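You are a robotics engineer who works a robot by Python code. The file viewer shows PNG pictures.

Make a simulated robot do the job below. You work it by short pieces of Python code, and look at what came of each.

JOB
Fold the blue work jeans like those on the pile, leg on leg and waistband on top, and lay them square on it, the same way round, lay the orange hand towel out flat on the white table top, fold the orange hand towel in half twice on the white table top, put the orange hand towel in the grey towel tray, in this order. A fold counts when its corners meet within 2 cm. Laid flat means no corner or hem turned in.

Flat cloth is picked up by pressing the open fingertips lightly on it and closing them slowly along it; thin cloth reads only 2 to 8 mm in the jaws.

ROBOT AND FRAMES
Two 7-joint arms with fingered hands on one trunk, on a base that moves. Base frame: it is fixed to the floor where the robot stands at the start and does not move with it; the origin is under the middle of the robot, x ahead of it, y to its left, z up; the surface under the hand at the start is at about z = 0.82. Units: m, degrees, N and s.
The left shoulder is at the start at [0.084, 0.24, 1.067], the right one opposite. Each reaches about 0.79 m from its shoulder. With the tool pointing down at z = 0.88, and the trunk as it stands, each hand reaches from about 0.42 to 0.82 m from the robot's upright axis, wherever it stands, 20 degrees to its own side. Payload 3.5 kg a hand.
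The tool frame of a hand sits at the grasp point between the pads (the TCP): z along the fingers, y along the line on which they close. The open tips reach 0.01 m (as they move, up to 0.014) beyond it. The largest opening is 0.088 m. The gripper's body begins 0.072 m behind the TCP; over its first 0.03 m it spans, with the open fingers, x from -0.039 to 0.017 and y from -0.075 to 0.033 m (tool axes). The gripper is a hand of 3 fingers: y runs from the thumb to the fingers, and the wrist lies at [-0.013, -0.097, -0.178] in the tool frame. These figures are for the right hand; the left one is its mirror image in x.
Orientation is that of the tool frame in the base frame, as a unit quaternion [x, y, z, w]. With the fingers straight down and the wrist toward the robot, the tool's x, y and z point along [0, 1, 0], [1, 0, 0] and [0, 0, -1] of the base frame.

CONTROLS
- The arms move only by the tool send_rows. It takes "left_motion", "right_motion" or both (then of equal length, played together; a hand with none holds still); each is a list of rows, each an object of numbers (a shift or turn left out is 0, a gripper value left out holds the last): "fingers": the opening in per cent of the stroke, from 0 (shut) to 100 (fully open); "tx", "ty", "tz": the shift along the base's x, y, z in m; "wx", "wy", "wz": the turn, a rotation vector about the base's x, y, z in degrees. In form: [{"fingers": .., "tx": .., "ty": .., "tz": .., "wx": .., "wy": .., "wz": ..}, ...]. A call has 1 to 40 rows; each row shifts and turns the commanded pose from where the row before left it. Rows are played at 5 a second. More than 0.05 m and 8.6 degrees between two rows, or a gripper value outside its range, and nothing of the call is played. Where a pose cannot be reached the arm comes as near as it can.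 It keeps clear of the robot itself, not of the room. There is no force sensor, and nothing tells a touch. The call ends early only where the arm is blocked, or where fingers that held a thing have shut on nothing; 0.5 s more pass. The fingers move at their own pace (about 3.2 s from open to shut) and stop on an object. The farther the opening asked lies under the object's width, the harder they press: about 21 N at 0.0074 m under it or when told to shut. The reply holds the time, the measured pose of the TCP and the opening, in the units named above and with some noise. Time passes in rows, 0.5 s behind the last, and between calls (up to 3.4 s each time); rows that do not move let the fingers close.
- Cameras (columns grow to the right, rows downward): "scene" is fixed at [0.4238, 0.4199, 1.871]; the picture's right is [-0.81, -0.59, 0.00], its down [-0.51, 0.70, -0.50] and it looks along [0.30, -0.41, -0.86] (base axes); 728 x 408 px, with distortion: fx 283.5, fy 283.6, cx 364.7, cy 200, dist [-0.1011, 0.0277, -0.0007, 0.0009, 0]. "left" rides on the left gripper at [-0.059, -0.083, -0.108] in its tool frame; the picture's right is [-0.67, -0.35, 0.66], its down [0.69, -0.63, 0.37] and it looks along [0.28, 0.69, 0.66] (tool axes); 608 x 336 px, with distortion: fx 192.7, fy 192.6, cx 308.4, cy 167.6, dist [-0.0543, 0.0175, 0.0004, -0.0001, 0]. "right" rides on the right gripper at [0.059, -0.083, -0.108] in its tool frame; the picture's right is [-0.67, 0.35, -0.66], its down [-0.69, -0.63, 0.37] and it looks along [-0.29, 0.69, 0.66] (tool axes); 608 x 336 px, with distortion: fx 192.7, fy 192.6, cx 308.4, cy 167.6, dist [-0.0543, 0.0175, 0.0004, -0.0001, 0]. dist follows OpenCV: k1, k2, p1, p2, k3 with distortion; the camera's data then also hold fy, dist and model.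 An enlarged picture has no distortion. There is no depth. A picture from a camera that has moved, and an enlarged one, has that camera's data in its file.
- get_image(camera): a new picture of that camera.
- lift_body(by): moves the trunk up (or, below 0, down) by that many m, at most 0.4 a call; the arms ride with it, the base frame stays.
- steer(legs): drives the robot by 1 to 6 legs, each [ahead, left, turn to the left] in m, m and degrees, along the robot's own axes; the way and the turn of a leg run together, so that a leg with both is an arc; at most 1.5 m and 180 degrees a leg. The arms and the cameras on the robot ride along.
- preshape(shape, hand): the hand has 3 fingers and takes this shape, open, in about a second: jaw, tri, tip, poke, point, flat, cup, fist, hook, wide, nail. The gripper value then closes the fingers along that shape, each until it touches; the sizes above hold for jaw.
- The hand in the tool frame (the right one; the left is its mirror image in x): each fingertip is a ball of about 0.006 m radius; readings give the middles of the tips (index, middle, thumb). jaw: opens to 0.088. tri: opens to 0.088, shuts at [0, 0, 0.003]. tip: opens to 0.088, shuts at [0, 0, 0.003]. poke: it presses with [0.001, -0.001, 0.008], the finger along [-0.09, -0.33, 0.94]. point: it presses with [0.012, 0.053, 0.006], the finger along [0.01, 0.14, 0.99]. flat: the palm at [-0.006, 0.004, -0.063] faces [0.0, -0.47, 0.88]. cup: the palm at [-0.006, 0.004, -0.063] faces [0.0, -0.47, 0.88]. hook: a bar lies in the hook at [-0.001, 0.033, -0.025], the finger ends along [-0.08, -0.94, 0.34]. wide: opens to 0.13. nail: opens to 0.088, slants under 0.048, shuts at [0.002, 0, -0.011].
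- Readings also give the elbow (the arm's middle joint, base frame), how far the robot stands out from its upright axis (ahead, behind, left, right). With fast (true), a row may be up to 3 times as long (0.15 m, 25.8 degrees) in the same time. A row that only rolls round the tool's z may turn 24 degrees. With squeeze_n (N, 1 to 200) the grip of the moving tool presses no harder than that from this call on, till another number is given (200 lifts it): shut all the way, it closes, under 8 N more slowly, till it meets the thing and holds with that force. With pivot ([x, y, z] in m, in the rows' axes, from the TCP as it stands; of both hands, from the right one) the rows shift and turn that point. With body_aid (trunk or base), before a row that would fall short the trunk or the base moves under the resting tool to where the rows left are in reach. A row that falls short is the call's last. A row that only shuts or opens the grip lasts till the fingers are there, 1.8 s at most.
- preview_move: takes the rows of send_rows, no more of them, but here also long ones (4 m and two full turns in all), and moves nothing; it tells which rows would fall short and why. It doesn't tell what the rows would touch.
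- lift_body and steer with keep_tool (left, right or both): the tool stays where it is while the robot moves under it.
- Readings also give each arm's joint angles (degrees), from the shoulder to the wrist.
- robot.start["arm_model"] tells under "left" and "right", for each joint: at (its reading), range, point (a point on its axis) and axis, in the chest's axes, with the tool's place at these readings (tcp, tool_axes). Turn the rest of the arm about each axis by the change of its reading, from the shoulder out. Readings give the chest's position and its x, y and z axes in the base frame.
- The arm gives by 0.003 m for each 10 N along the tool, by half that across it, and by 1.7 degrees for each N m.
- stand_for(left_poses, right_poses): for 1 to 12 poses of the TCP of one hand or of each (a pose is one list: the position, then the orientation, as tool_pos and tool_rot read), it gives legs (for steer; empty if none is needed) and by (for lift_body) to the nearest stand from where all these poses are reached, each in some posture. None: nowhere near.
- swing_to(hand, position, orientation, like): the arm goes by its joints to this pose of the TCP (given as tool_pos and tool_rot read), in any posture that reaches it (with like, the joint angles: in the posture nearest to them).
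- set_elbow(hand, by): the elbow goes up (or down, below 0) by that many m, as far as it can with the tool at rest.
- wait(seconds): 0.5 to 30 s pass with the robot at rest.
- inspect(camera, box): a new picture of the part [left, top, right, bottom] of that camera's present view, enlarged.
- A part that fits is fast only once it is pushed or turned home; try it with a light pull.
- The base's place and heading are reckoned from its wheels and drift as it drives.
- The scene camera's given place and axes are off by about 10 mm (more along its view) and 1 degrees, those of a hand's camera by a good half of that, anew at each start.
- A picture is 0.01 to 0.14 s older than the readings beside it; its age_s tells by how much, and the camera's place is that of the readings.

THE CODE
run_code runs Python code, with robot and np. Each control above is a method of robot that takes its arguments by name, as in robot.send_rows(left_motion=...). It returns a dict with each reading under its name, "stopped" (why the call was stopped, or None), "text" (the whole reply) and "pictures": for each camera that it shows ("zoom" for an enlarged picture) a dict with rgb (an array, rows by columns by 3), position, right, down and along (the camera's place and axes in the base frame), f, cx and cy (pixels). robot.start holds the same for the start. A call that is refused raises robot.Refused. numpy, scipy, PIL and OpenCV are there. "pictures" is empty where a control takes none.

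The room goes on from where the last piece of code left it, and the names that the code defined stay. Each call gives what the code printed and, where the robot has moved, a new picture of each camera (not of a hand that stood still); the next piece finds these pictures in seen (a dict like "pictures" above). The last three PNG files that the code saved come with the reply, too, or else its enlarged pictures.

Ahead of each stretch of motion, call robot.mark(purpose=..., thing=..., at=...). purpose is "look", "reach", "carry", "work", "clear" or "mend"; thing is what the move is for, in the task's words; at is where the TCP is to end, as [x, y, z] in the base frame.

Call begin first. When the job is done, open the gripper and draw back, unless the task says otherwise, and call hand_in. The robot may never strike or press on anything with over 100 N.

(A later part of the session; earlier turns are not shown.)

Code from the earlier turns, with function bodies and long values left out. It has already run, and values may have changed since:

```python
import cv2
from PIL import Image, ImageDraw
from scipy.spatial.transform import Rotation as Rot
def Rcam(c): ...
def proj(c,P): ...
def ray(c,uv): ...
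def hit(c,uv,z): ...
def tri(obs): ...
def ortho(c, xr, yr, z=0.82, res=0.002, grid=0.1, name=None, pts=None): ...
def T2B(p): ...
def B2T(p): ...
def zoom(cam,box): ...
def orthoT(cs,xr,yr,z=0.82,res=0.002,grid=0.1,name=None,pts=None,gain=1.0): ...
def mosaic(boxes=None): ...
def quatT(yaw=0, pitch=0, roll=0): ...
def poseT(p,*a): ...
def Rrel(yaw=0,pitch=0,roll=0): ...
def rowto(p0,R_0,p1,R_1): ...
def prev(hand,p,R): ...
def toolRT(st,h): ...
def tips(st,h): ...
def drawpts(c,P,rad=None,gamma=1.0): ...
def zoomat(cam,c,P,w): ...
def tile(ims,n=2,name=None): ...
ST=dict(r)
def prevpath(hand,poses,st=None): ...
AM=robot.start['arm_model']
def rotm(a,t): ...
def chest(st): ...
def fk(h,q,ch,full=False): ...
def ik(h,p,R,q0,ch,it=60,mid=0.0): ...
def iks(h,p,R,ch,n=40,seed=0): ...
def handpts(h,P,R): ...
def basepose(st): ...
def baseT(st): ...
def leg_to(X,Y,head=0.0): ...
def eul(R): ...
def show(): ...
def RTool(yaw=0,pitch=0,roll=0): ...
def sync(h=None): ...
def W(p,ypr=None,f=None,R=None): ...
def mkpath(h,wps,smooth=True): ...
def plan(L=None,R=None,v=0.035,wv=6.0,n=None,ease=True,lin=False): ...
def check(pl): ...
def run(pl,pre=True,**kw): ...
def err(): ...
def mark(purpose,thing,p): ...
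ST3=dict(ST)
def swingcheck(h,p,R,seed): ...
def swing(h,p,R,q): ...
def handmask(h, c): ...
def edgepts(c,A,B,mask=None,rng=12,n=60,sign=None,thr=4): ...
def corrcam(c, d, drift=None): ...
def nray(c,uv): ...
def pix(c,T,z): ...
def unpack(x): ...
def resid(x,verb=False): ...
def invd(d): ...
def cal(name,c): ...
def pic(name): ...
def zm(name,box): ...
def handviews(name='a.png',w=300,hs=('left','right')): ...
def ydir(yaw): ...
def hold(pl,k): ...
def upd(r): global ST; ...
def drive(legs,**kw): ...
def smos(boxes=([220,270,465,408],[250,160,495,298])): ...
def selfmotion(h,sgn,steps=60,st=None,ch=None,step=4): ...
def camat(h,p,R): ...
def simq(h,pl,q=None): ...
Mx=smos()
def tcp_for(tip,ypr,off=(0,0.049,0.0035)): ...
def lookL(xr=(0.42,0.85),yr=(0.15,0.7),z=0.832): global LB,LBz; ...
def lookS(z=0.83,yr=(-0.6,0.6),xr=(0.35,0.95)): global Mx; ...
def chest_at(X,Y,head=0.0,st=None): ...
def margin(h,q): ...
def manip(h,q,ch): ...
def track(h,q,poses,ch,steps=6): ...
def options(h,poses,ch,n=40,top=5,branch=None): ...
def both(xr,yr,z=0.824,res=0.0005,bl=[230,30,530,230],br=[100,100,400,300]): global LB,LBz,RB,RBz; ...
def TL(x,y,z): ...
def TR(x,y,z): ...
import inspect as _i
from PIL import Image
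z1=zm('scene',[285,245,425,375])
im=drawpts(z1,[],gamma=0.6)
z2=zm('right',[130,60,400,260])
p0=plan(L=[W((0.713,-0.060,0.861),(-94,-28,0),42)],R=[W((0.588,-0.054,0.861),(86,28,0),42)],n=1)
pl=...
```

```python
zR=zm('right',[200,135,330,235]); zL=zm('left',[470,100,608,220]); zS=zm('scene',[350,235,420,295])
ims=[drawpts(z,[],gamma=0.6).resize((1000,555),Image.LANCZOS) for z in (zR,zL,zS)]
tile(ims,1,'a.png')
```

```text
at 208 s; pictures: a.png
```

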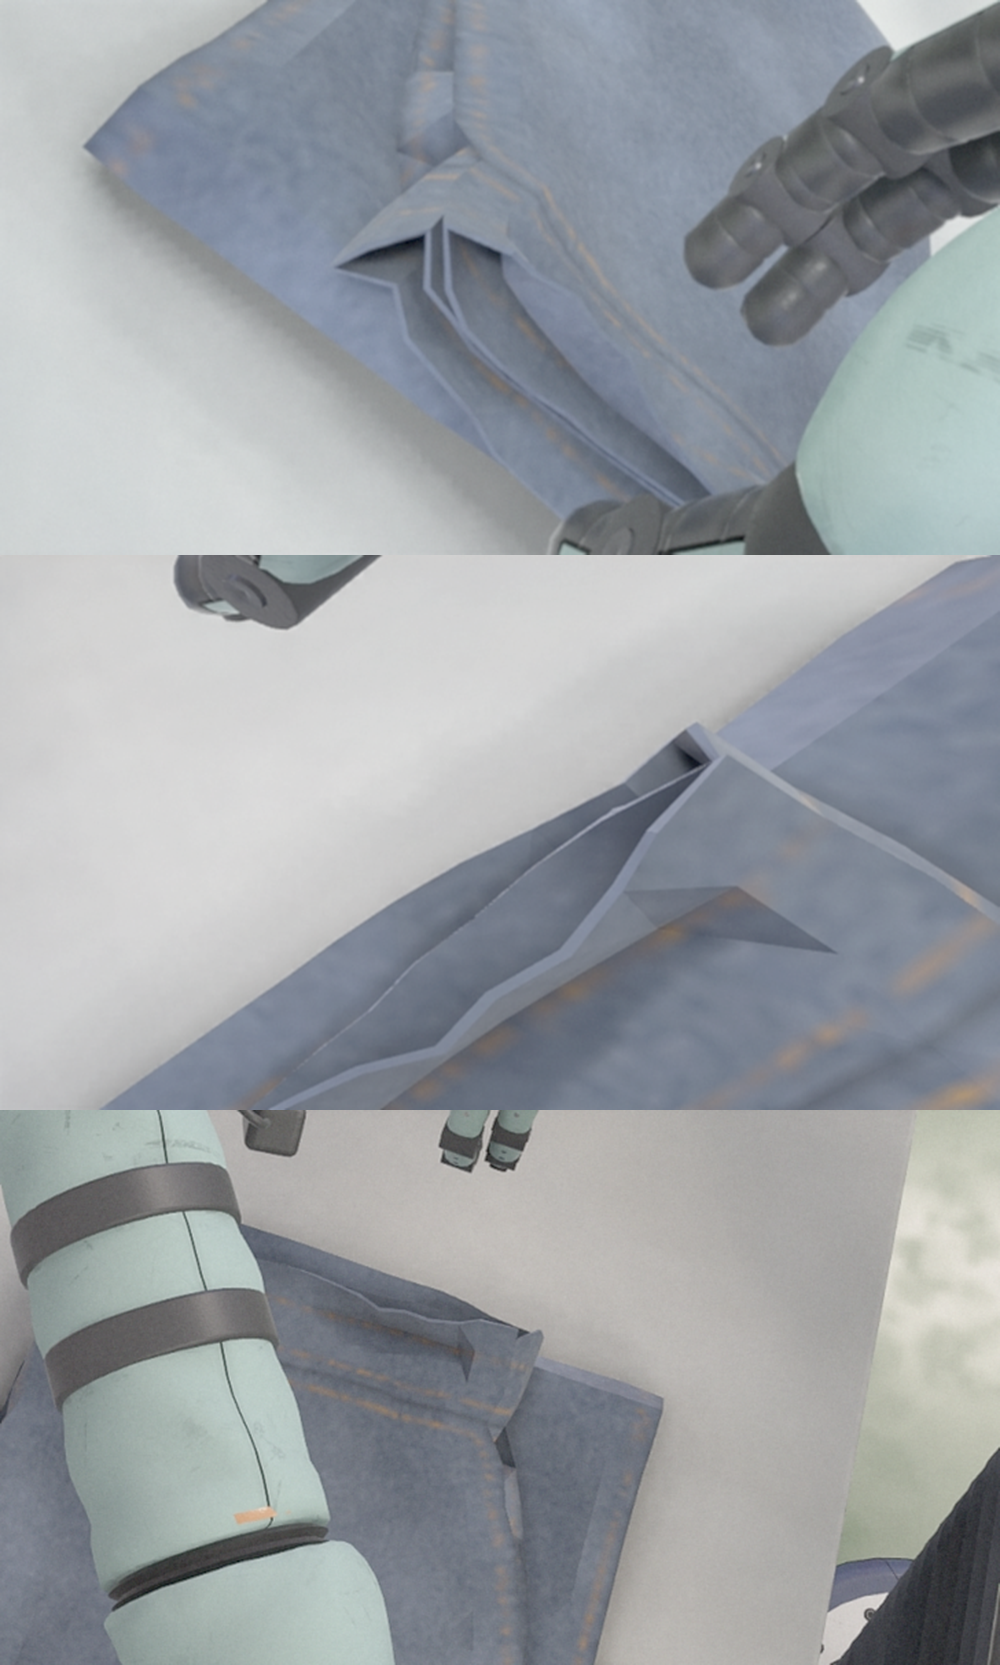

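```python
def sc(z,uv,w=1000,h=555): 
    H,Wd=z['rgb'].shape[:2]; return (uv[0]*Wd/w,uv[1]*H/h)
for nm,a,b in [('lower',(335,267),(697,167)),('upper',(443,218),(722,200))]:
    P,e=tri([(zR,sc(zR,a)),(zL,sc(zL,b))]); print(nm,B2T(P).round(4),np.round(e,4))
P,e=tri([(zR,sc(zR,(335,267))),(zS,sc(zS,(541,221)))]); print('lowerS',B2T(P).round(4),np.round(e,4))
P,e=tri([(zR,sc(zR,(85,147))),(zS,sc(zS,(663,289)))]); print('knee',B2T(P).round(4),np.round(e,4))
P,e=tri([(zR,sc(zR,(470,150))),(zS,sc(zS,(497,318)))]); print('band base',B2T(P).round(4),np.round(e,4))
```

```text
lower [ 0.5388 -0.1051  0.854 ] [0.0005 0.0005]
upper [ 0.5499 -0.0968  0.8757] [0.0029 0.0029]
lowerS [ 0.5381 -0.1079  0.8581] [0.0002 0.0002]
knee [ 0.4842 -0.1018  0.8317] [0.0006 0.0006]
band base [ 0.5464 -0.0618  0.866 ] [0. 0.]
at 208 s; pictures: none, as the robot has not moved
```

```python
S0=pic('scene')
for nm,uv in [('pillar base',(443,107)),('pillar2',(683,120)),('wall floor corner',(384,43)),('backwall floor',(520,72)),('backwall floor2',(690,105)),('wall/floor',(368,75)),('white line',(500,125)),('white line2',(500,168))]:
    print(nm,B2T(hit(S0,uv,0.0)).round(2))
print({k:ST[k] for k in ST if k not in('pictures','text')}.keys())
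print(ST['text'])
zS2=zm('scene',[290,20,560,172]); drawpts(zS2,[],gamma=0.7).resize((1300,730),Image.LANCZOS).save('a.png')
# side profile of right hand from left camera
Lf=pic('left'); Lz=zm('left',[330,0,560,127])
p,Rm=toolRT(ST,'right')
ys=np.arange(-0.08,0.08,0.0002); zs=np.arange(-0.10,0.02,0.0002)
Yg,Zg=np.meshgrid(ys,zs)
P=p+np.stack([np.full_like(Yg,-0.005),Yg,Zg],-1)@Rm.T
im=np.zeros(Yg.shape+(3,),np.uint8)
for c in (Lf,Lz):
    uv=np.nan_to_num(proj(c,P),nan=-10).astype(np.float32);h,w=c['rgb'].shape[:2]
    m=(uv[...,0]>=0)&(uv[...,0]<w-1)&(uv[...,1]>=0)&(uv[...,1]<h-1)
    im[m]=cv2.remap(c['rgb'],uv[...,0],uv[...,1],cv2.INTER_CUBIC)[m]
I=Image.fromarray(im);D=ImageDraw.Draw(I,'RGBA')
for y in np.arange(-0.08,0.08,0.01): u=(y+0.08)/0.0002;D.line([(u,0),(u,600)],fill=(255,255,0,80));D.text((u+2,2),'%.2f'%y,fill=(255,0,0))
for z in np.arange(-0.1,0.02,0.01): v=(z+0.1)/0.0002;D.line([(0,v),(800,v)],fill=(255,255,0,80));D.text((2,v),'%.2f'%z,fill=(255,0,0))
I.save('b.png')
```

```text
pillar base [ 0.36 -2.02  0.  ]
pillar2 [-2.11 -2.6   0.  ]
wall floor corner [ 1.16 -2.94  0.  ]
backwall floor [-0.42 -2.86  0.  ]
backwall floor2 [-2.26 -2.88  0.  ]
wall/floor [ 1.18 -2.3   0.  ]
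white line [-0.2  -1.93  0.  ]
white line2 [-0.2  -1.41  0.  ]
dict_keys(['stopped', 'clock', 'left_tool_pos', 'left_tool_rot', 'left_finger_gap', 'left_shape', 'left_fingertips', 'left_joint angles', 'left_elbow', 'right_tool_pos', 'right_tool_rot', 'right_finger_gap', 'right_shape', 'right_fingertips', 'right_joint angles', 'right_elbow', 'right hand out of reach, approached as far as the arm can', 'trunk travel left (down, up)', 'robot x, y, heading', 'stands out', 'chest position', 'chest axes', 'the right hand was carried 0.03 m aside', "left joints allow a turn about the tool's z of", "right joints allow a turn about the tool's z of", 'stopped in row 2 (left hand)', 'left hand out of reach, approached as far as the arm can'])
clock: 208.1
left_tool_pos: [0.712, 0.0924, 0.9495]
left_tool_rot: [0.989, 0.142, -0.005, -0.044]
left_finger_gap: 0.0374
left_shape: jaw
left_fingertips: [[-0.0046, 0.0242, 0.003], [0.0096, 0.0247, 0.0036], [-0.0009, -0.0255, 0.0014]]
left_joint angles: [98.8, 16.4, -63.6, 54.9, 125.7, -83.5, -14.9]
left_elbow: [0.452, 0.322, 1.111]
right_tool_pos: [0.595, 0.0486, 0.9499]
right_tool_rot: [-0.139, 0.986, 0.088, -0.014]
right_finger_gap: 0.0372
right_shape: jaw
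right_fingertips: [[0.0051, 0.024, 0.003], [-0.0089, 0.0257, 0.0032], [-0.0001, -0.0252, 0.0027]]
right_joint angles: [59.2, 68.6, -39.3, 120.7, 124.5, -68.4, -10.0]
right_elbow: [0.568, -0.344, 1.06]
left joints allow a turn about the tool's z of: [20.0, -80.0]
right joints allow a turn about the tool's z of: [110.0, -70.0]
trunk travel left (down, up): [-0.188, 0.267]
robot x, y, heading: [0.1532, 0.0135, 20.7]
stands out: [0.62, 0.25, 0.3, 0.55]
chest position: [0.1836, 0.0197, 1.1085]
chest axes: [[0.9192, 0.3444, -0.1912], [-0.3506, 0.9365, 0.0013], [0.1795, 0.0659, 0.9816]]
at 208 s; pictures: a.png, b.png
```

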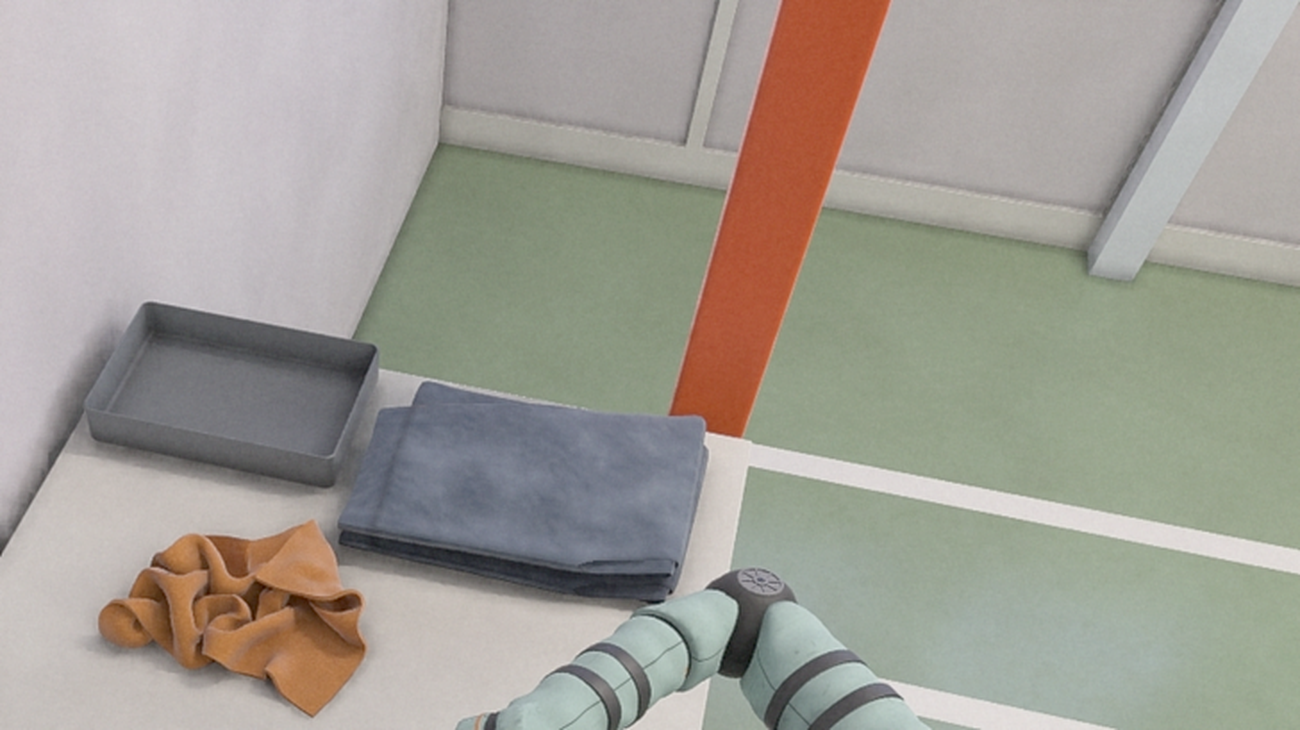

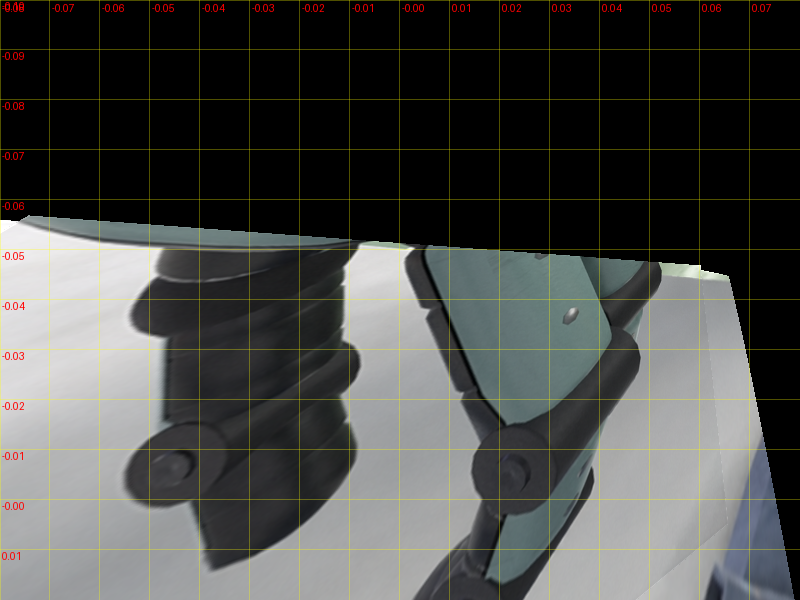

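```python
Lf=pic('left'); Lz=zm('left',[130,0,330,111])
drawpts(Lz,[],gamma=0.9).resize((1216,672),Image.LANCZOS).save('a.png')
for j in robot.start['arm_model']['right']['joints'] if 'joints' in robot.start['arm_model']['right'] else []: print(j)
```

```text
at 208 s; pictures: a.png
```

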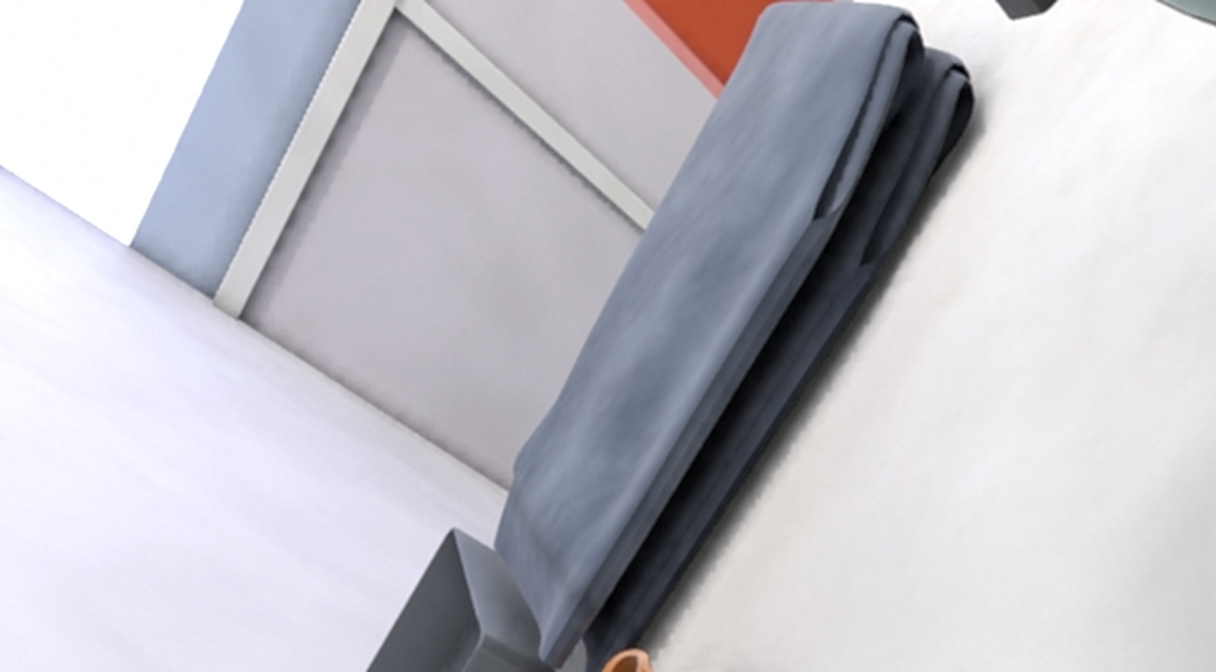

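```python
def hz(c,uv):
    v=B2T(ray(c,uv)); p=B2T(np.array(c['position'])); return p[:2],v[:2]/np.linalg.norm(v[:2])
p1,v1=hz(Lz,sc(Lz,(670,45),1216,672)); p2,v2=hz(zS2,sc(zS2,(724,200),1300,730))
t=np.linalg.solve(np.c_[v1,-v2],p2-p1); print('pillar edge',p1+t[0]*v1,t, p1,v1,p2,v2)
def grips(c,ang,half,z,pitch=-50):
    d=np.array([np.cos(np.radians(ang-90)),np.sin(np.radians(ang-90))])  # toward knee end
    return ((*(np.array(c)-half*d),z),(ang+90,pitch,0)),((*(np.array(c)+half*d),z),(ang-90,pitch,0))
for base in [(0.148,-0.04,0),(0.12,0.06,0),(0.08,0.06,0)]:
    print('PICK',base); ch=chest_at(*base)
    gl,gr=grips((0.62,0.065),-3,0.15,0.845); gl2,gr2=grips((0.62,0.065),-3,0.12,1.0)
    options('left',[gl,gl2],ch,top=2,branch=-1); options('right',[gr,gr2],ch,top=2,branch=-1)
```

```text
pillar edge [ 0.48133783 -1.4911477 ] [1.4155328 1.7356521] [ 0.64014765 -0.08455161] [-0.11219084 -0.99368668] [0.5470961  0.24325827] [-0.03788678 -0.99928204]
PICK (0.148, -0.04, 0)
left margin 7 sv 0.126 [105, -16, 117, 105, -39, -115, 55] ez1.08 | [125, -15, 114, 108, -50, -128, 67] ez1.18
left margin 6 sv 0.129 [102, -17, 113, 105, -35, -119, 58] ez1.07 | [123, -16, 111, 108, -45, -133, 70] ez1.17
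right margin 16 sv 0.084 [48, 22, -27, 108, 111, -148, -149] ez0.89 | [77, 33, -35, 106, 138, -144, -131] ez1.03
right margin 1 sv 0.093 [91, 51, -87, 109, 108, -72, -171] ez1.12 | [110, 53, -82, 107, 133, -85, -167] ez1.21
PICK (0.12, 0.06, 0)
left margin 3 sv 0.111 [121, -20, 137, 100, -55, -95, 59] ez1.14 | [142, -18, 137, 102, -65, -109, 75] ez1.23
left margin 1 sv 0.113 [119, -22, 134, 100, -52, -98, 61] ez1.13 | [140, -20, 133, 102, -61, -112, 76] ez1.22
right margin 8 sv 0.093 [44, 34, -19, 105, 115, -144, -164] ez0.91 | [71, 47, -30, 105, 142, -142, -146] ez1.04
right margin 0 sv 0.108 [128, -23, 146, 106, -58, -88, 61] ez1.16 | [149, -20, 145, 106, -69, -102, 80] ez1.25
PICK (0.08, 0.06, 0)
left margin 3 sv 0.107 [113, -20, 126, 89, -49, -102, 69] ez1.11 | [133, -18, 127, 91, -56, -116, 84] ez1.20
left margin 2 sv 0.109 [111, -21, 123, 89, -46, -105, 71] ez1.10 | [131, -19, 124, 91, -52, -120, 86] ez1.19
right margin 3 sv 0.102 [125, -18, 144, 95, -62, -86, 67] ez1.16 | [145, -15, 144, 95, -71, -101, 84] ez1.25
right margin 1 sv 0.106 [121, -22, 137, 95, -56, -93, 70] ez1.14 | [141, -19, 137, 95, -64, -107, 86] ez1.23
at 208 s; pictures: none, as the robot has not moved
```

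```python
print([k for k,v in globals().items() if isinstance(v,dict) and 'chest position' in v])
for k,v in list(globals().items()):
    if isinstance(v,dict) and 'chest position' in v:
        p,h=basepose(v);c,R=chest(v);Q=rotm([0,0,1],-np.radians(h)); print(k,(Q@(c-p)).round(3),(Q@R)[:,0].round(3),v['trunk travel left (down, up)'] if 'trunk travel left (down, up)' in v else '')
am=robot.start['arm_model']['right']; print({k:(v if k!='joints' else None) for k,v in am.items()}); print(am)
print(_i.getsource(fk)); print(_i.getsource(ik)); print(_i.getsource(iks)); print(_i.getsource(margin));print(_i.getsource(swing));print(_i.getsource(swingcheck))
```

```text
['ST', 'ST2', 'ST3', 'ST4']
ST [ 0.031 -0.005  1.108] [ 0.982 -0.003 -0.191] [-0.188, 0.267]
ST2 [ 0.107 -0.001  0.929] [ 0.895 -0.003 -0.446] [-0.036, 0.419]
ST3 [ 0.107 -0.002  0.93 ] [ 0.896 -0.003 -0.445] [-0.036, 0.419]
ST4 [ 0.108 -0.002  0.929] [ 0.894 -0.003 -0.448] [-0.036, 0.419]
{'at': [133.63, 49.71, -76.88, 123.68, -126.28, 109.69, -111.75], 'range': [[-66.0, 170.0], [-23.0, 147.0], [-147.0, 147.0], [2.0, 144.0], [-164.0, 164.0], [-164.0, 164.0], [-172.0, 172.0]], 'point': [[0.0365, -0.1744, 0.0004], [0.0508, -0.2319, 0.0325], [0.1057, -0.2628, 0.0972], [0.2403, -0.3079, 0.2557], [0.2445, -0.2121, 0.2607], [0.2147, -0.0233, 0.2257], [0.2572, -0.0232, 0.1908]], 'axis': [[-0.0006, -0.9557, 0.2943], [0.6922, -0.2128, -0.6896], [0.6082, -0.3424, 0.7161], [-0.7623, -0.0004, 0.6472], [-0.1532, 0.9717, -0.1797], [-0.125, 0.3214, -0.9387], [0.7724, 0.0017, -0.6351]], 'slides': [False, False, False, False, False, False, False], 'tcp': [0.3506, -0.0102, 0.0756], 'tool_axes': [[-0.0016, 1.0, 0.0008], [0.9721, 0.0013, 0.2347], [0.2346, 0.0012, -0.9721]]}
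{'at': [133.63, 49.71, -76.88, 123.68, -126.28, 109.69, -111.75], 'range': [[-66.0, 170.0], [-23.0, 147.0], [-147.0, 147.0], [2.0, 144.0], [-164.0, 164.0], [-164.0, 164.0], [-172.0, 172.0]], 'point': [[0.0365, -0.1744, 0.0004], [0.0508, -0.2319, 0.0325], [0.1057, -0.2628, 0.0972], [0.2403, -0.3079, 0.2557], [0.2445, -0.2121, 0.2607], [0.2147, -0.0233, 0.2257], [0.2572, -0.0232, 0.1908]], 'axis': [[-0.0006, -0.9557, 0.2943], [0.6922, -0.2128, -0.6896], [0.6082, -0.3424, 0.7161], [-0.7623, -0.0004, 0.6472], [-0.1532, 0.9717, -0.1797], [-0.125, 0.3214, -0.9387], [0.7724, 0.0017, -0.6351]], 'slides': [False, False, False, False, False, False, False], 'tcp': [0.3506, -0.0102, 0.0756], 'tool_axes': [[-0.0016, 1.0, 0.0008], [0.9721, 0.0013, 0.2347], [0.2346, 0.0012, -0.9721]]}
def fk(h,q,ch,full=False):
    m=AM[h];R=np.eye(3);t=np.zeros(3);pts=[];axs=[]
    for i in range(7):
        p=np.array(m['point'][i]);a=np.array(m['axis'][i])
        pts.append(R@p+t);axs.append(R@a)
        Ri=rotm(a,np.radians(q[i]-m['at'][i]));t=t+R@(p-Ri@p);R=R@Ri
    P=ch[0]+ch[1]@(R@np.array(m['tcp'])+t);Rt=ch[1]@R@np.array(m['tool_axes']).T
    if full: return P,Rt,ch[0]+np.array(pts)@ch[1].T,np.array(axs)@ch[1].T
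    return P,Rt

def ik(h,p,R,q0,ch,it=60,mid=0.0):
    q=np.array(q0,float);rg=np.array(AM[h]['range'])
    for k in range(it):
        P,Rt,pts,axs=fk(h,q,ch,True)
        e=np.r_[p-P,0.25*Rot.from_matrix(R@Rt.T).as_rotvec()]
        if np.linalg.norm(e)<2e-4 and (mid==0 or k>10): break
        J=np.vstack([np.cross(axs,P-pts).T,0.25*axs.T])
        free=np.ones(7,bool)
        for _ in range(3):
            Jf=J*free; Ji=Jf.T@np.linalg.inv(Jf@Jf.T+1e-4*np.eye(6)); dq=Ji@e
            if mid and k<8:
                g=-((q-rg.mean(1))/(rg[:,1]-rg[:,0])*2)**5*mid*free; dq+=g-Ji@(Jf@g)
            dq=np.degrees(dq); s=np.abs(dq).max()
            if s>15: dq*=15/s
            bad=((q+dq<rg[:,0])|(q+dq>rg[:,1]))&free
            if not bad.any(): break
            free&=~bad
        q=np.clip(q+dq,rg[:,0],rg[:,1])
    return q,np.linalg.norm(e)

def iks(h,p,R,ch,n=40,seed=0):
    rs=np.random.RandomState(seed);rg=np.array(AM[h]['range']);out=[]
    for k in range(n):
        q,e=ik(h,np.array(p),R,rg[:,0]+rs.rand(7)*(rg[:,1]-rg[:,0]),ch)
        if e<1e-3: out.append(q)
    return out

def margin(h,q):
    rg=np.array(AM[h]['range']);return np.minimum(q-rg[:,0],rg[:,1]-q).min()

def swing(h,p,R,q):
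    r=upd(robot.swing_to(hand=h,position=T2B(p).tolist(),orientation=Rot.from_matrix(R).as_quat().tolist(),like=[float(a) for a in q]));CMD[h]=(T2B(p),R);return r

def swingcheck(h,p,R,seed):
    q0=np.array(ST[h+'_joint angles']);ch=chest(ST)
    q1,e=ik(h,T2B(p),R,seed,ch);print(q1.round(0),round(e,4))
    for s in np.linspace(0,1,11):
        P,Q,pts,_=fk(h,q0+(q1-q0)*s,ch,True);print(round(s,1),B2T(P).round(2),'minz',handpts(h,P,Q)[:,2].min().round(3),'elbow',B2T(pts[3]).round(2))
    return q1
at 208 s; pictures: none, as the robot has not moved
```

```python
import time
def best(h,p,ypr,ch,n=14,seeds=(),ez=0.92,branch=None):
    R=RTool(*ypr);P=T2B(p);res=[]
    rs=np.random.RandomState(1);rg=np.array(AM[h]['range'])
    S=list(seeds)+[rg[:,0]+rs.rand(7)*(rg[:,1]-rg[:,0]) for _ in range(n)]
    for s in S:
        q,e=ik(h,P,R,s,ch,it=40,mid=0.3)
        if e>1e-3 or (branch and np.sign(q[5])!=branch): continue
        el=B2T(fk(h,q,ch,True)[2][3])
        if el[2]<ez and el[0]>0.33: continue
        res.append((min(margin(h,q),30)+200*min(manip(h,q,ch),0.1),q,el))
    if not res: return None
    res.sort(key=lambda r:-r[0]); s,q,el=res[0]
    return dict(m=round(margin(h,q)),sv=round(manip(h,q,ch),3),q=q.round().astype(int).tolist(),el=el.round(2).tolist())
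t0=time.time()
qL=ST['left_joint angles'];qR=ST['right_joint angles']
for base in [(0.148,-0.04,0),(0.15,0.08,-20),(0.15,0.15,-35)]:
  for st,nm in ((ST,'hi'),(ST3,'lo')):
    ch=chest_at(*base,st=st)
    for pit in (-30,-45):
        print(base,nm,pit,'L',best('left',(0.68,-0.09,0.845),(-93,pit,0),ch,seeds=[qL],branch=-1),'\n      R',best('right',(0.56,-0.085,0.845),(-93,pit,0),ch,seeds=[qR],branch=-1))
print(time.time()-t0)
```

```text
(0.148, -0.04, 0) hi -30 L {'m': 38, 'sv': np.float64(0.074), 'q': [93, 15, -72, 59, 115, -96, -2], 'el': [0.53, 0.14, 1.07]} 
      R {'m': 8, 'sv': np.float64(0.106), 'q': [65, 30, -53, 113, 132, -156, -117], 'el': [0.49, -0.36, 0.97]}
(0.148, -0.04, 0) hi -45 L {'m': 26, 'sv': np.float64(0.052), 'q': [97, 3, -77, 43, 117, -108, 1], 'el': [0.52, 0.08, 1.08]} 
      R {'m': 26, 'sv': np.float64(0.095), 'q': [54, 33, -42, 118, 114, -138, -139], 'el': [0.45, -0.39, 0.93]}
(0.148, -0.04, 0) lo -30 L {'m': 25, 'sv': np.float64(0.1), 'q': [126, 31, -70, 81, 139, -112, 23], 'el': [0.61, 0.18, 1.0]} 
      R {'m': 7, 'sv': np.float64(0.124), 'q': [125, 52, -65, 126, 157, -125, -119], 'el': [0.59, -0.37, 1.02]}
(0.148, -0.04, 0) lo -45 L {'m': 16, 'sv': np.float64(0.09), 'q': [133, 23, -80, 71, 148, -124, 27], 'el': [0.6, 0.12, 1.02]} 
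      R {'m': 11, 'sv': np.float64(0.115), 'q': [113, 59, -54, 133, 145, -114, -128], 'el': [0.58, -0.42, 0.98]}
(0.15, 0.08, -20) hi -30 L {'m': 49, 'sv': np.float64(0.08), 'q': [91, 26, -75, 65, 115, -92, 11], 'el': [0.6, 0.17, 1.08]} 
      R {'m': 20, 'sv': np.float64(0.103), 'q': [71, 27, -56, 102, 120, -144, -151], 'el': [0.39, -0.32, 0.99]}
(0.15, 0.08, -20) hi -45 L {'m': 37, 'sv': np.float64(0.057), 'q': [95, 14, -78, 46, 120, -108, 13], 'el': [0.57, 0.11, 1.08]} 
      R {'m': 5, 'sv': np.float64(0.107), 'q': [62, 30, -46, 104, 113, -131, -167], 'el': [0.35, -0.34, 0.95]}
(0.15, 0.08, -20) lo -30 L {'m': 26, 'sv': np.float64(0.104), 'q': [125, 44, -73, 87, 138, -109, 34], 'el': [0.68, 0.19, 1.01]} 
      R {'m': 12, 'sv': np.float64(0.121), 'q': [127, 48, -70, 117, 152, -124, -146], 'el': [0.46, -0.36, 1.02]}
(0.15, 0.08, -20) lo -45 L {'m': 14, 'sv': np.float64(0.094), 'q': [131, 35, -83, 75, 150, -123, 38], 'el': [0.66, 0.14, 1.03]} 
      R {'m': 17, 'sv': np.float64(0.12), 'q': [109, 50, -52, 121, 147, -123, -147], 'el': [0.45, -0.4, 0.95]}
(0.15, 0.15, -35) hi -30 L {'m': 39, 'sv': np.float64(0.091), 'q': [69, 23, -32, 69, 95, -125, 27], 'el': [0.6, 0.17, 0.98]} 
      R {'m': 3, 'sv': np.float64(0.1), 'q': [101, 25, -89, 86, 117, -95, 169], 'el': [0.34, -0.27, 1.12]}
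(0.15, 0.15, -35) hi -45 L {'m': 41, 'sv': np.float64(0.066), 'q': [93, 27, -80, 52, 123, -107, 21], 'el': [0.61, 0.12, 1.09]} 
      R {'m': 14, 'sv': np.float64(0.098), 'q': [91, 30, -79, 86, 118, -91, 158], 'el': [0.31, -0.3, 1.08]}
(0.15, 0.15, -35) lo -30 L {'m': 26, 'sv': np.float64(0.108), 'q': [123, 58, -75, 92, 138, -108, 40], 'el': [0.71, 0.19, 1.01]} 
      R {'m': 13, 'sv': np.float64(0.118), 'q': [122, 34, -63, 102, 151, -138, -154], 'el': [0.39, -0.32, 0.98]}
(0.15, 0.15, -35) lo -45 L {'m': 13, 'sv': np.float64(0.099), 'q': [129, 48, -85, 81, 151, -122, 44], 'el': [0.69, 0.14, 1.03]} 
      R {'m': 13, 'sv': np.float64(0.119), 'q': [109, 36, -50, 104, 147, -134, -159], 'el': [0.37, -0.34, 0.93]}
6.241223096847534
at 208 s; pictures: none, as the robot has not moved
```

```python
for base in [(0.16,-0.84,0),(0.19,-0.84,0)]:
  for st,nm in ((ST,'hi'),(ST3,'lo')):
    ch=chest_at(*base,st=st)
    for pit in (-15,-30,-45):
        print(base,nm,pit,'L',best('left',(0.79,-0.79,0.905),(0,pit,0),ch,seeds=[qL],branch=-1),'\n      R',best('right',(0.79,-0.91,0.905),(0,pit,0),ch,seeds=[qR],branch=-1))
print('B')
for base in [(0.16,-1.10,20),(0.20,-1.20,35),(0.25,-1.25,45)]:
  for st,nm in ((ST,'hi'),(ST3,'lo')):
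    ch=chest_at(*base,st=st)
    print(base,nm,'L',best('left',(0.49,-0.86,0.905),(0,20,0),ch,seeds=[qL],branch=-1),'\n      R',best('right',(0.79,-0.86,0.905),(0,-25,0),ch,seeds=[qR],branch=-1))
```

```text
(0.16, -0.84, 0) hi -15 L {'m': 42, 'sv': np.float64(0.086), 'q': [76, 19, -31, 67, 75, -118, 81], 'el': [0.53, -0.6, 1.01]} 
      R {'m': 42, 'sv': np.float64(0.086), 'q': [76, 19, -31, 68, 75, -119, 80], 'el': [0.53, -1.09, 1.01]}
(0.16, -0.84, 0) hi -30 L {'m': 40, 'sv': np.float64(0.049), 'q': [101, 24, -82, 42, 122, -96, 68], 'el': [0.55, -0.62, 1.13]} 
      R {'m': 40, 'sv': np.float64(0.05), 'q': [98, 24, -74, 42, 117, -100, 69], 'el': [0.55, -1.08, 1.11]}
(0.16, -0.84, 0) hi -45 L None 
      R None
(0.16, -0.84, 0) lo -15 L {'m': 33, 'sv': np.float64(0.1), 'q': [137, 51, -85, 84, 127, -103, 95], 'el': [0.59, -0.54, 1.07]} 
      R {'m': 40, 'sv': np.float64(0.105), 'q': [129, 51, -72, 85, 124, -113, 99], 'el': [0.6, -1.16, 1.03]}
(0.16, -0.84, 0) lo -30 L {'m': 19, 'sv': np.float64(0.081), 'q': [136, 44, -86, 66, 145, -114, 90], 'el': [0.6, -0.57, 1.06]} 
      R {'m': 22, 'sv': np.float64(0.084), 'q': [132, 45, -78, 67, 142, -120, 93], 'el': [0.6, -1.13, 1.04]}
(0.16, -0.84, 0) lo -45 L {'m': 7, 'sv': np.float64(0.05), 'q': [139, -7, 101, 42, -22, -157, 62], 'el': [0.57, -0.77, 1.01]} 
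      R {'m': 8, 'sv': np.float64(0.052), 'q': [139, -7, 101, 44, -24, -156, 59], 'el': [0.57, -0.92, 1.01]}
(0.19, -0.84, 0) hi -15 L {'m': 44, 'sv': np.float64(0.098), 'q': [75, 25, -39, 78, 84, -120, 90], 'el': [0.56, -0.57, 1.01]} 
      R {'m': 43, 'sv': np.float64(0.099), 'q': [75, 26, -39, 78, 84, -121, 90], 'el': [0.56, -1.12, 1.01]}
(0.19, -0.84, 0) hi -30 L {'m': 41, 'sv': np.float64(0.071), 'q': [102, 32, -86, 59, 123, -92, 76], 'el': [0.58, -0.59, 1.14]} 
      R {'m': 47, 'sv': np.float64(0.073), 'q': [97, 31, -76, 59, 117, -100, 78], 'el': [0.58, -1.11, 1.12]}
(0.19, -0.84, 0) hi -45 L {'m': 9, 'sv': np.float64(0.0), 'q': [98, 3, 20, 11, 43, -127, 61], 'el': [0.57, -0.7, 1.11]} 
      R {'m': 13, 'sv': np.float64(0.006), 'q': [101, 12, -79, 15, 137, -116, 62], 'el': [0.57, -1.01, 1.11]}
(0.19, -0.84, 0) lo -15 L {'m': 31, 'sv': np.float64(0.107), 'q': [139, 54, -85, 92, 128, -102, 100], 'el': [0.61, -0.52, 1.07]} 
      R {'m': 38, 'sv': np.float64(0.111), 'q': [129, 54, -72, 93, 126, -114, 105], 'el': [0.62, -1.18, 1.04]}
(0.19, -0.84, 0) lo -30 L {'m': 18, 'sv': np.float64(0.092), 'q': [138, 48, -88, 76, 146, -112, 94], 'el': [0.62, -0.55, 1.07]} 
      R {'m': 20, 'sv': np.float64(0.095), 'q': [133, 49, -79, 77, 144, -119, 98], 'el': [0.63, -1.15, 1.05]}
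(0.19, -0.84, 0) lo -45 L {'m': 1, 'sv': np.float64(0.074), 'q': [123, 37, -59, 58, 163, -156, 120], 'el': [0.65, -0.59, 1.0]} 
      R {'m': 2, 'sv': np.float64(0.074), 'q': [141, -15, 99, 59, -21, -162, 56], 'el': [0.58, -0.88, 1.0]}
B
(0.16, -1.1, 20) hi L None 
      R None
(0.16, -1.1, 20) lo L None 
      R {'m': 30, 'sv': np.float64(0.048), 'q': [135, 24, -77, 40, 134, -122, 107], 'el': [0.64, -1.12, 1.03]}
(0.2, -1.2, 35) hi L {'m': 3, 'sv': np.float64(0.076), 'q': [24, 36, -15, 141, 60, -92, 45], 'el': [0.12, -0.78, 0.87]} 
      R None
(0.2, -1.2, 35) lo L None 
      R {'m': 26, 'sv': np.float64(0.068), 'q': [134, 37, -82, 54, 138, -123, 122], 'el': [0.71, -1.14, 1.04]}
(0.25, -1.25, 45) hi L {'m': 8, 'sv': np.float64(0.078), 'q': [38, 62, -32, 136, 61, -61, 45], 'el': [0.07, -0.76, 0.98]} 
      R {'m': 42, 'sv': np.float64(0.052), 'q': [98, 27, -75, 44, 112, -105, 115], 'el': [0.7, -1.15, 1.11]}
(0.25, -1.25, 45) lo L {'m': 2, 'sv': np.float64(0.065), 'q': [-49, 119, 102, 142, 93, -50, 61], 'el': [0.08, -0.72, 1.03]} 
      R {'m': 23, 'sv': np.float64(0.085), 'q': [134, 48, -83, 68, 141, -125, 137], 'el': [0.77, -1.15, 1.05]}
at 208 s; pictures: none, as the robot has not moved
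```

```python
def RF(yaw,pitch,fan): return RTool(yaw,pitch,0)@Rot.from_euler('y',fan,degrees=True).as_matrix()
def best(h,p,R,ch,n=10,seeds=(),ez=0.92,branch=None,cond=None):
    P=T2B(p);res=[]
    rs=np.random.RandomState(1);rg=np.array(AM[h]['range'])
    S=list(seeds)+[rg[:,0]+rs.rand(7)*(rg[:,1]-rg[:,0]) for _ in range(n)]
    for s in S:
        q,e=ik(h,P,R,s,ch,it=40,mid=0.3)
        if e>1e-3 or (branch and np.sign(q[5])!=branch) or (cond and not cond(q)): continue
        el=B2T(fk(h,q,ch,True)[2][3])
        if el[2]<ez and el[0]>0.33: continue
        res.append((min(margin(h,q),30)+200*min(manip(h,q,ch),0.1),q,el))
    if not res: return None
    res.sort(key=lambda r:-r[0]); s,q,el=res[0]
    return 'm%d sv%.3f %s %s'%(margin(h,q),manip(h,q,ch),q.round().astype(int).tolist(),el.round(2).tolist())
sR=[[91,30,-79,86,118,-91,158],[76,19,-31,68,75,-119,120],[110,30,-90,90,120,-80,140]]
for base in [(0.148,-0.04,0),(0.15,0.05,-20),(0.15,0.10,-30),(0.16,0.12,-40),(0.16,0.18,-40),(0.17,0.15,-50)]:
    ch=chest_at(*base)
    for pit in (-40,):
        print(base,pit,'L',best('left',(0.68,-0.09,0.845),RF(-93,pit,-20),ch,seeds=[qL],branch=-1),'\n      R',best('right',(0.565,-0.085,0.845),RF(-93,pit,20),ch,seeds=sR,branch=-1,cond=lambda q:q[6]>0))
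for base in [(0.16,-0.84,0),(0.19,-0.84,0)]:
    ch=chest_at(*base)
    for pit in (-20,-30,-35):
        print(base,pit,'L',best('left',(0.79,-0.79,0.905),RF(0,pit,-20),ch,seeds=[qL],branch=-1),'\n      R',best('right',(0.79,-0.91,0.905),RF(0,pit,20),ch,seeds=[qR],branch=-1))
```

```text
(0.148, -0.04, 0) -40 L None 
      R None
(0.15, 0.05, -20) -40 L m32 sv0.047 [90, 18, -69, 40, 132, -115, 17] [0.58, 0.11, 1.07] 
      R None
(0.15, 0.1, -30) -40 L m30 sv0.057 [88, 27, -71, 46, 133, -112, 22] [0.61, 0.12, 1.07] 
      R m1 sv0.070 [36, -22, -15, 105, 57, -159, 170] [0.26, -0.09, 0.86]
(0.16, 0.12, -40) -40 L m28 sv0.079 [85, 44, -74, 64, 135, -105, 28] [0.66, 0.14, 1.08] 
      R m3 sv0.069 [42, -19, -22, 97, 61, -152, 168] [0.25, -0.11, 0.87]
(0.16, 0.18, -40) -40 L m31 sv0.049 [87, 29, -69, 41, 133, -111, 24] [0.62, 0.13, 1.07] 
      R m8 sv0.063 [45, -13, -16, 96, 66, -152, 163] [0.25, -0.08, 0.87]
(0.17, 0.15, -50) -40 L m29 sv0.101 [61, 44, -32, 74, 125, -135, 51] [0.67, 0.15, 0.99] 
      R m7 sv0.076 [51, -16, -29, 88, 66, -141, 163] [0.24, -0.12, 0.89]
(0.16, -0.84, 0) -20 L m48 sv0.091 [73, 26, -31, 69, 86, -105, 82] [0.53, -0.56, 1.01] 
      R m48 sv0.091 [73, 26, -30, 69, 86, -105, 81] [0.53, -1.13, 1.0]
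(0.16, -0.84, 0) -30 L m40 sv0.067 [77, 18, -19, 54, 87, -118, 81] [0.53, -0.61, 1.01] 
      R m41 sv0.067 [77, 18, -19, 54, 87, -118, 80] [0.53, -1.09, 1.01]
(0.16, -0.84, 0) -35 L m35 sv0.053 [95, 31, -75, 46, 128, -89, 71] [0.55, -0.58, 1.11] 
      R m39 sv0.053 [93, 31, -69, 45, 125, -93, 71] [0.55, -1.12, 1.1]
(0.19, -0.84, 0) -20 L m45 sv0.102 [66, 23, -23, 79, 84, -116, 89] [0.54, -0.56, 0.97] 
      R m46 sv0.102 [66, 23, -23, 79, 85, -116, 88] [0.54, -1.13, 0.97]
(0.19, -0.84, 0) -30 L m41 sv0.086 [71, 20, -21, 67, 93, -123, 90] [0.55, -0.58, 0.99] 
      R m40 sv0.086 [71, 21, -21, 67, 93, -123, 90] [0.55, -1.11, 0.99]
(0.19, -0.84, 0) -35 L m37 sv0.076 [74, 19, -21, 60, 96, -126, 91] [0.56, -0.59, 1.0] 
      R m37 sv0.076 [74, 20, -21, 60, 97, -127, 90] [0.56, -1.1, 1.0]
at 208 s; pictures: none, as the robot has not moved
```

```python
C0=np.array([0.618,0.068]); A0=-92.0   # packet centre, direction of waist end (deg)
def pk(C,A,u,v):
    a=np.radians(A); return np.array(C)+u*np.array([np.cos(a),np.sin(a)])+v*np.array([-np.sin(a),np.cos(a)])
C1=np.array([0.588,-0.03])
UL=(-0.02,0.05); UR=(0.125,-0.03)
def spin(s,zl,zr):
    C=C0+(C1-C0)*np.array([s**3,s]); A=A0+92*s
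    l=pk(C,A,*UL); r=pk(C,A,*UR)
    yr=(86-26*s,14,0)
    pr=tcp_for((*r,zr),yr,off=(0,-0.0252,0.0027))
    return W((*l,zl),(A-2,0,0)),W(pr,yr)
zl,zr=0.8435,0.8405
sp=[spin(s,zl,zr) for s in np.linspace(0,1,9)]
for a,b in sp: print(B2T(a['p']).round(3),B2T(b['p']).round(3))
l0,r0=spin(0,zl+0.012,zr+0.012)
pl=plan(L=[W((0.685,-0.02,0.915),(-94,0,0)),W(B2T(l0['p'])+[0,-0.004,0.012],(-94,0,0)),l0]+[a for a,b in sp],
        R=[W((0.585,-0.075,0.925),(86,12,0)),W(B2T(r0['p'])+[0,0.01,0.02],(86,14,0)),r0]+[b for a,b in sp],v=0.03)
print(len(pl['left']['rows']),check(pl))
for h in ('left','right'):
    for o in simq(h,pl)[::4]: print(h,o)
```

```text
[0.669 0.086 0.844] [ 0.585 -0.032  0.849]
[0.664 0.084 0.844] [ 0.612 -0.049  0.849]
[0.657 0.08  0.844] [ 0.639 -0.061  0.849]
[0.648 0.075 0.844] [ 0.664 -0.067  0.849]
[0.636 0.068 0.844] [ 0.686 -0.069  0.849]
[0.623 0.059 0.844] [ 0.705 -0.066  0.849]
[0.606 0.048 0.844] [ 0.718 -0.06   0.849]
[0.588 0.035 0.844] [ 0.725 -0.051  0.849]
[0.568 0.02  0.844] [ 0.725 -0.039  0.849]
28 ['every row is in reach']
left (array([ 98.,  18., -63.,  56., 126., -84., -16.]), array([0.54, 0.15, 1.11]), np.float64(0.27), np.float64(0.0002))
left (array([ 86.,  37., -60.,  78., 126., -80., -18.]), array([0.53, 0.27, 1.08]), np.float64(0.241), np.float64(0.0))
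left (array([ 72.,  53., -56.,  89., 128., -80., -28.]), array([0.48, 0.36, 1.05]), np.float64(0.197), np.float64(0.0))
left (array([ 66.,  56., -57.,  95., 118., -69., -22.]), array([0.46, 0.38, 1.04]), np.float64(0.16), np.float64(0.0))
left (array([ 66.,  61., -61., 109.,  92., -57.,  15.]), array([0.44, 0.4 , 1.05]), np.float64(0.16), np.float64(0.0))
left (array([ 65.,  60., -63., 121.,  68., -70.,  63.]), array([0.45, 0.39, 1.04]), np.float64(0.16), np.float64(0.0))
left (array([  67.,   51.,  -66.,  129.,   65., -101.,  108.]), array([0.47, 0.36, 1.02]), np.float64(0.16), np.float64(0.0))
right (array([ 60.,  67., -40., 120., 123., -69.,  -9.]), array([ 0.42, -0.52,  1.05]), np.float64(0.237), np.float64(0.0))
right (array([ 64.,  56., -46., 117., 112., -66.,  -3.]), array([ 0.46, -0.47,  1.03]), np.float64(0.213), np.float64(0.0))
right (array([ 64.,  44., -52., 112., 100., -62.,   0.]), array([ 0.48, -0.42,  1.  ]), np.float64(0.179), np.float64(0.0))
right (array([ 58.,  44., -51., 106.,  98., -58.,  -8.]), array([ 0.46, -0.43,  0.97]), np.float64(0.146), np.float64(0.0))
right (array([ 60.,  44., -49.,  98., 100., -57., -10.]), array([ 0.47, -0.43,  0.98]), np.float64(0.146), np.float64(0.0002))
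right (array([ 62.,  41., -49.,  90.,  96., -56.,  -8.]), array([ 0.48, -0.41,  0.98]), np.float64(0.146), np.float64(0.0001))
right (array([ 65.,  38., -50.,  87.,  88., -53.,   1.]), array([ 0.49, -0.4 ,  0.98]), np.float64(0.146), np.float64(0.0))
at 208 s; pictures: scene
```

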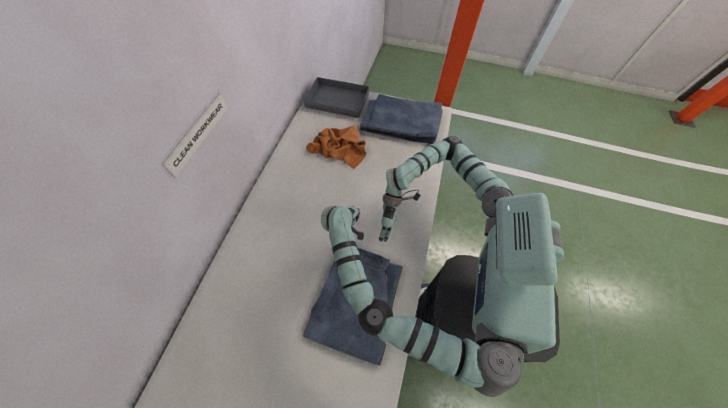

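```python
mark('reach','blue work jeans',B2T(spin(0,zl,zr)[0]['p']))
la,ra=spin(0,zl+0.0015,zr+0.0015)
pl=plan(L=[W((0.685,-0.02,0.915),(-94,0,0)),W(B2T(l0['p'])+[0,-0.004,0.012],(-94,0,0)),la],
        R=[W((0.585,-0.075,0.925),(86,12,0)),W(B2T(r0['p'])+[0,0.006,0.015],(86,14,0)),ra],v=0.028)
run(pl); err(); show()
```

```text
left meas-cmd mm [-1.   1.5  1.1]
right meas-cmd mm [-0.5  1.   1.1]
t 211.2 base (array([ 0.1484, -0.0402]), np.float64(0.5)) chest z 1.109
left [0.6677 0.0878 0.8461] ypr [-94.    0.1  -0. ] gap 0.0376 q [68, 53, -55, 89, 126, -78, -32] elb [0.47 0.37 1.03] 
    tips [[-0.0047, 0.0248, 0.0036], [0.01, 0.0251, 0.0026], [0.0, -0.025, 0.0021]]
right [ 0.5848 -0.0312  0.8518] ypr [85.8 13.7 -0.2] gap 0.0357 q [58, 43, -52, 110, 96, -60, -5] elb [ 0.46 -0.43  0.97] 
    tips [[0.0051, 0.024, 0.003], [-0.0089, 0.0257, 0.0032], [-0.0002, -0.022, 0.002]]
at 211 s; pictures: scene, right, left
```

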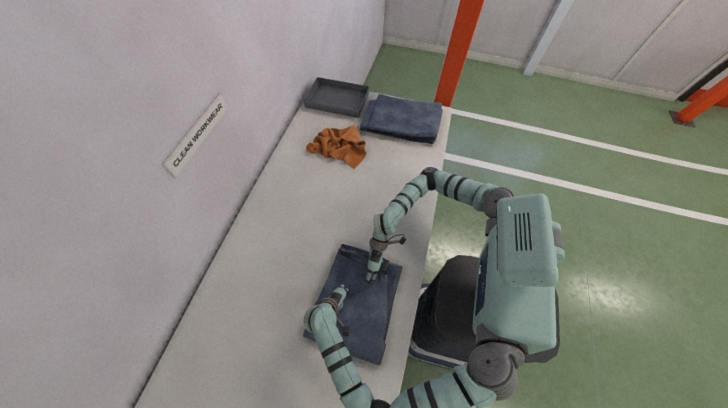

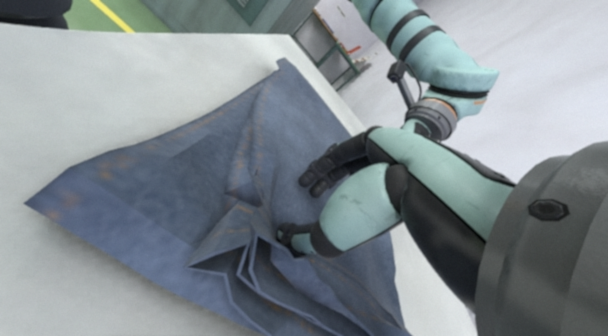

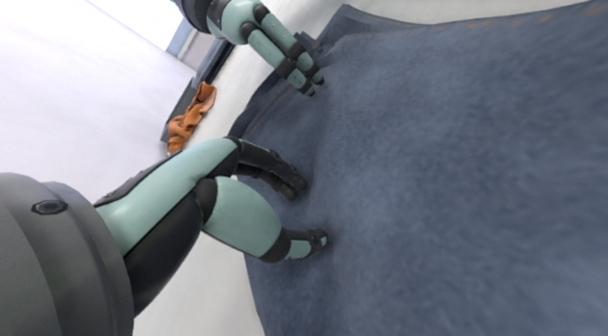

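```python
zl,zr=0.844,0.841
mark('work','blue work jeans',B2T(spin(1,zl,zr)[0]['p']))
sp=[spin(s,zl,zr) for s in np.linspace(0.02,0.36,5)]
pl=plan(L=[a for a,b in sp],R=[b for a,b in sp],v=0.012,wv=4.5)
run(pl); err()
lookS(0.84,(-0.35,0.45),(0.33,0.95))
C=C0+(C1-C0)*np.array([0.36**3,0.36]);A=A0+92*0.36
cor0=[(0.484,-0.102),(0.742,-0.12),(0.754,0.24),(0.481,0.25)]
def uvof(p): 
    a=np.radians(A0); d=np.array(p)-C0; return d@[np.cos(a),np.sin(a)],d@[-np.sin(a),np.cos(a)]
CUV=[uvof(p) for p in cor0]
orthoT(Mx,(0.33,0.95),(-0.35,0.45),z=0.84,res=0.001,grid=0.05,name='b.png',gain=1.4,pts=[pk(C,A,*q)+[0.004,-0.006] for q in CUV])
```

```text
left meas-cmd mm [-0.1  1.9  2.1]
right meas-cmd mm [-1.1  3.2  1.6]
at 216 s; pictures: scene, right, left, b.png
```

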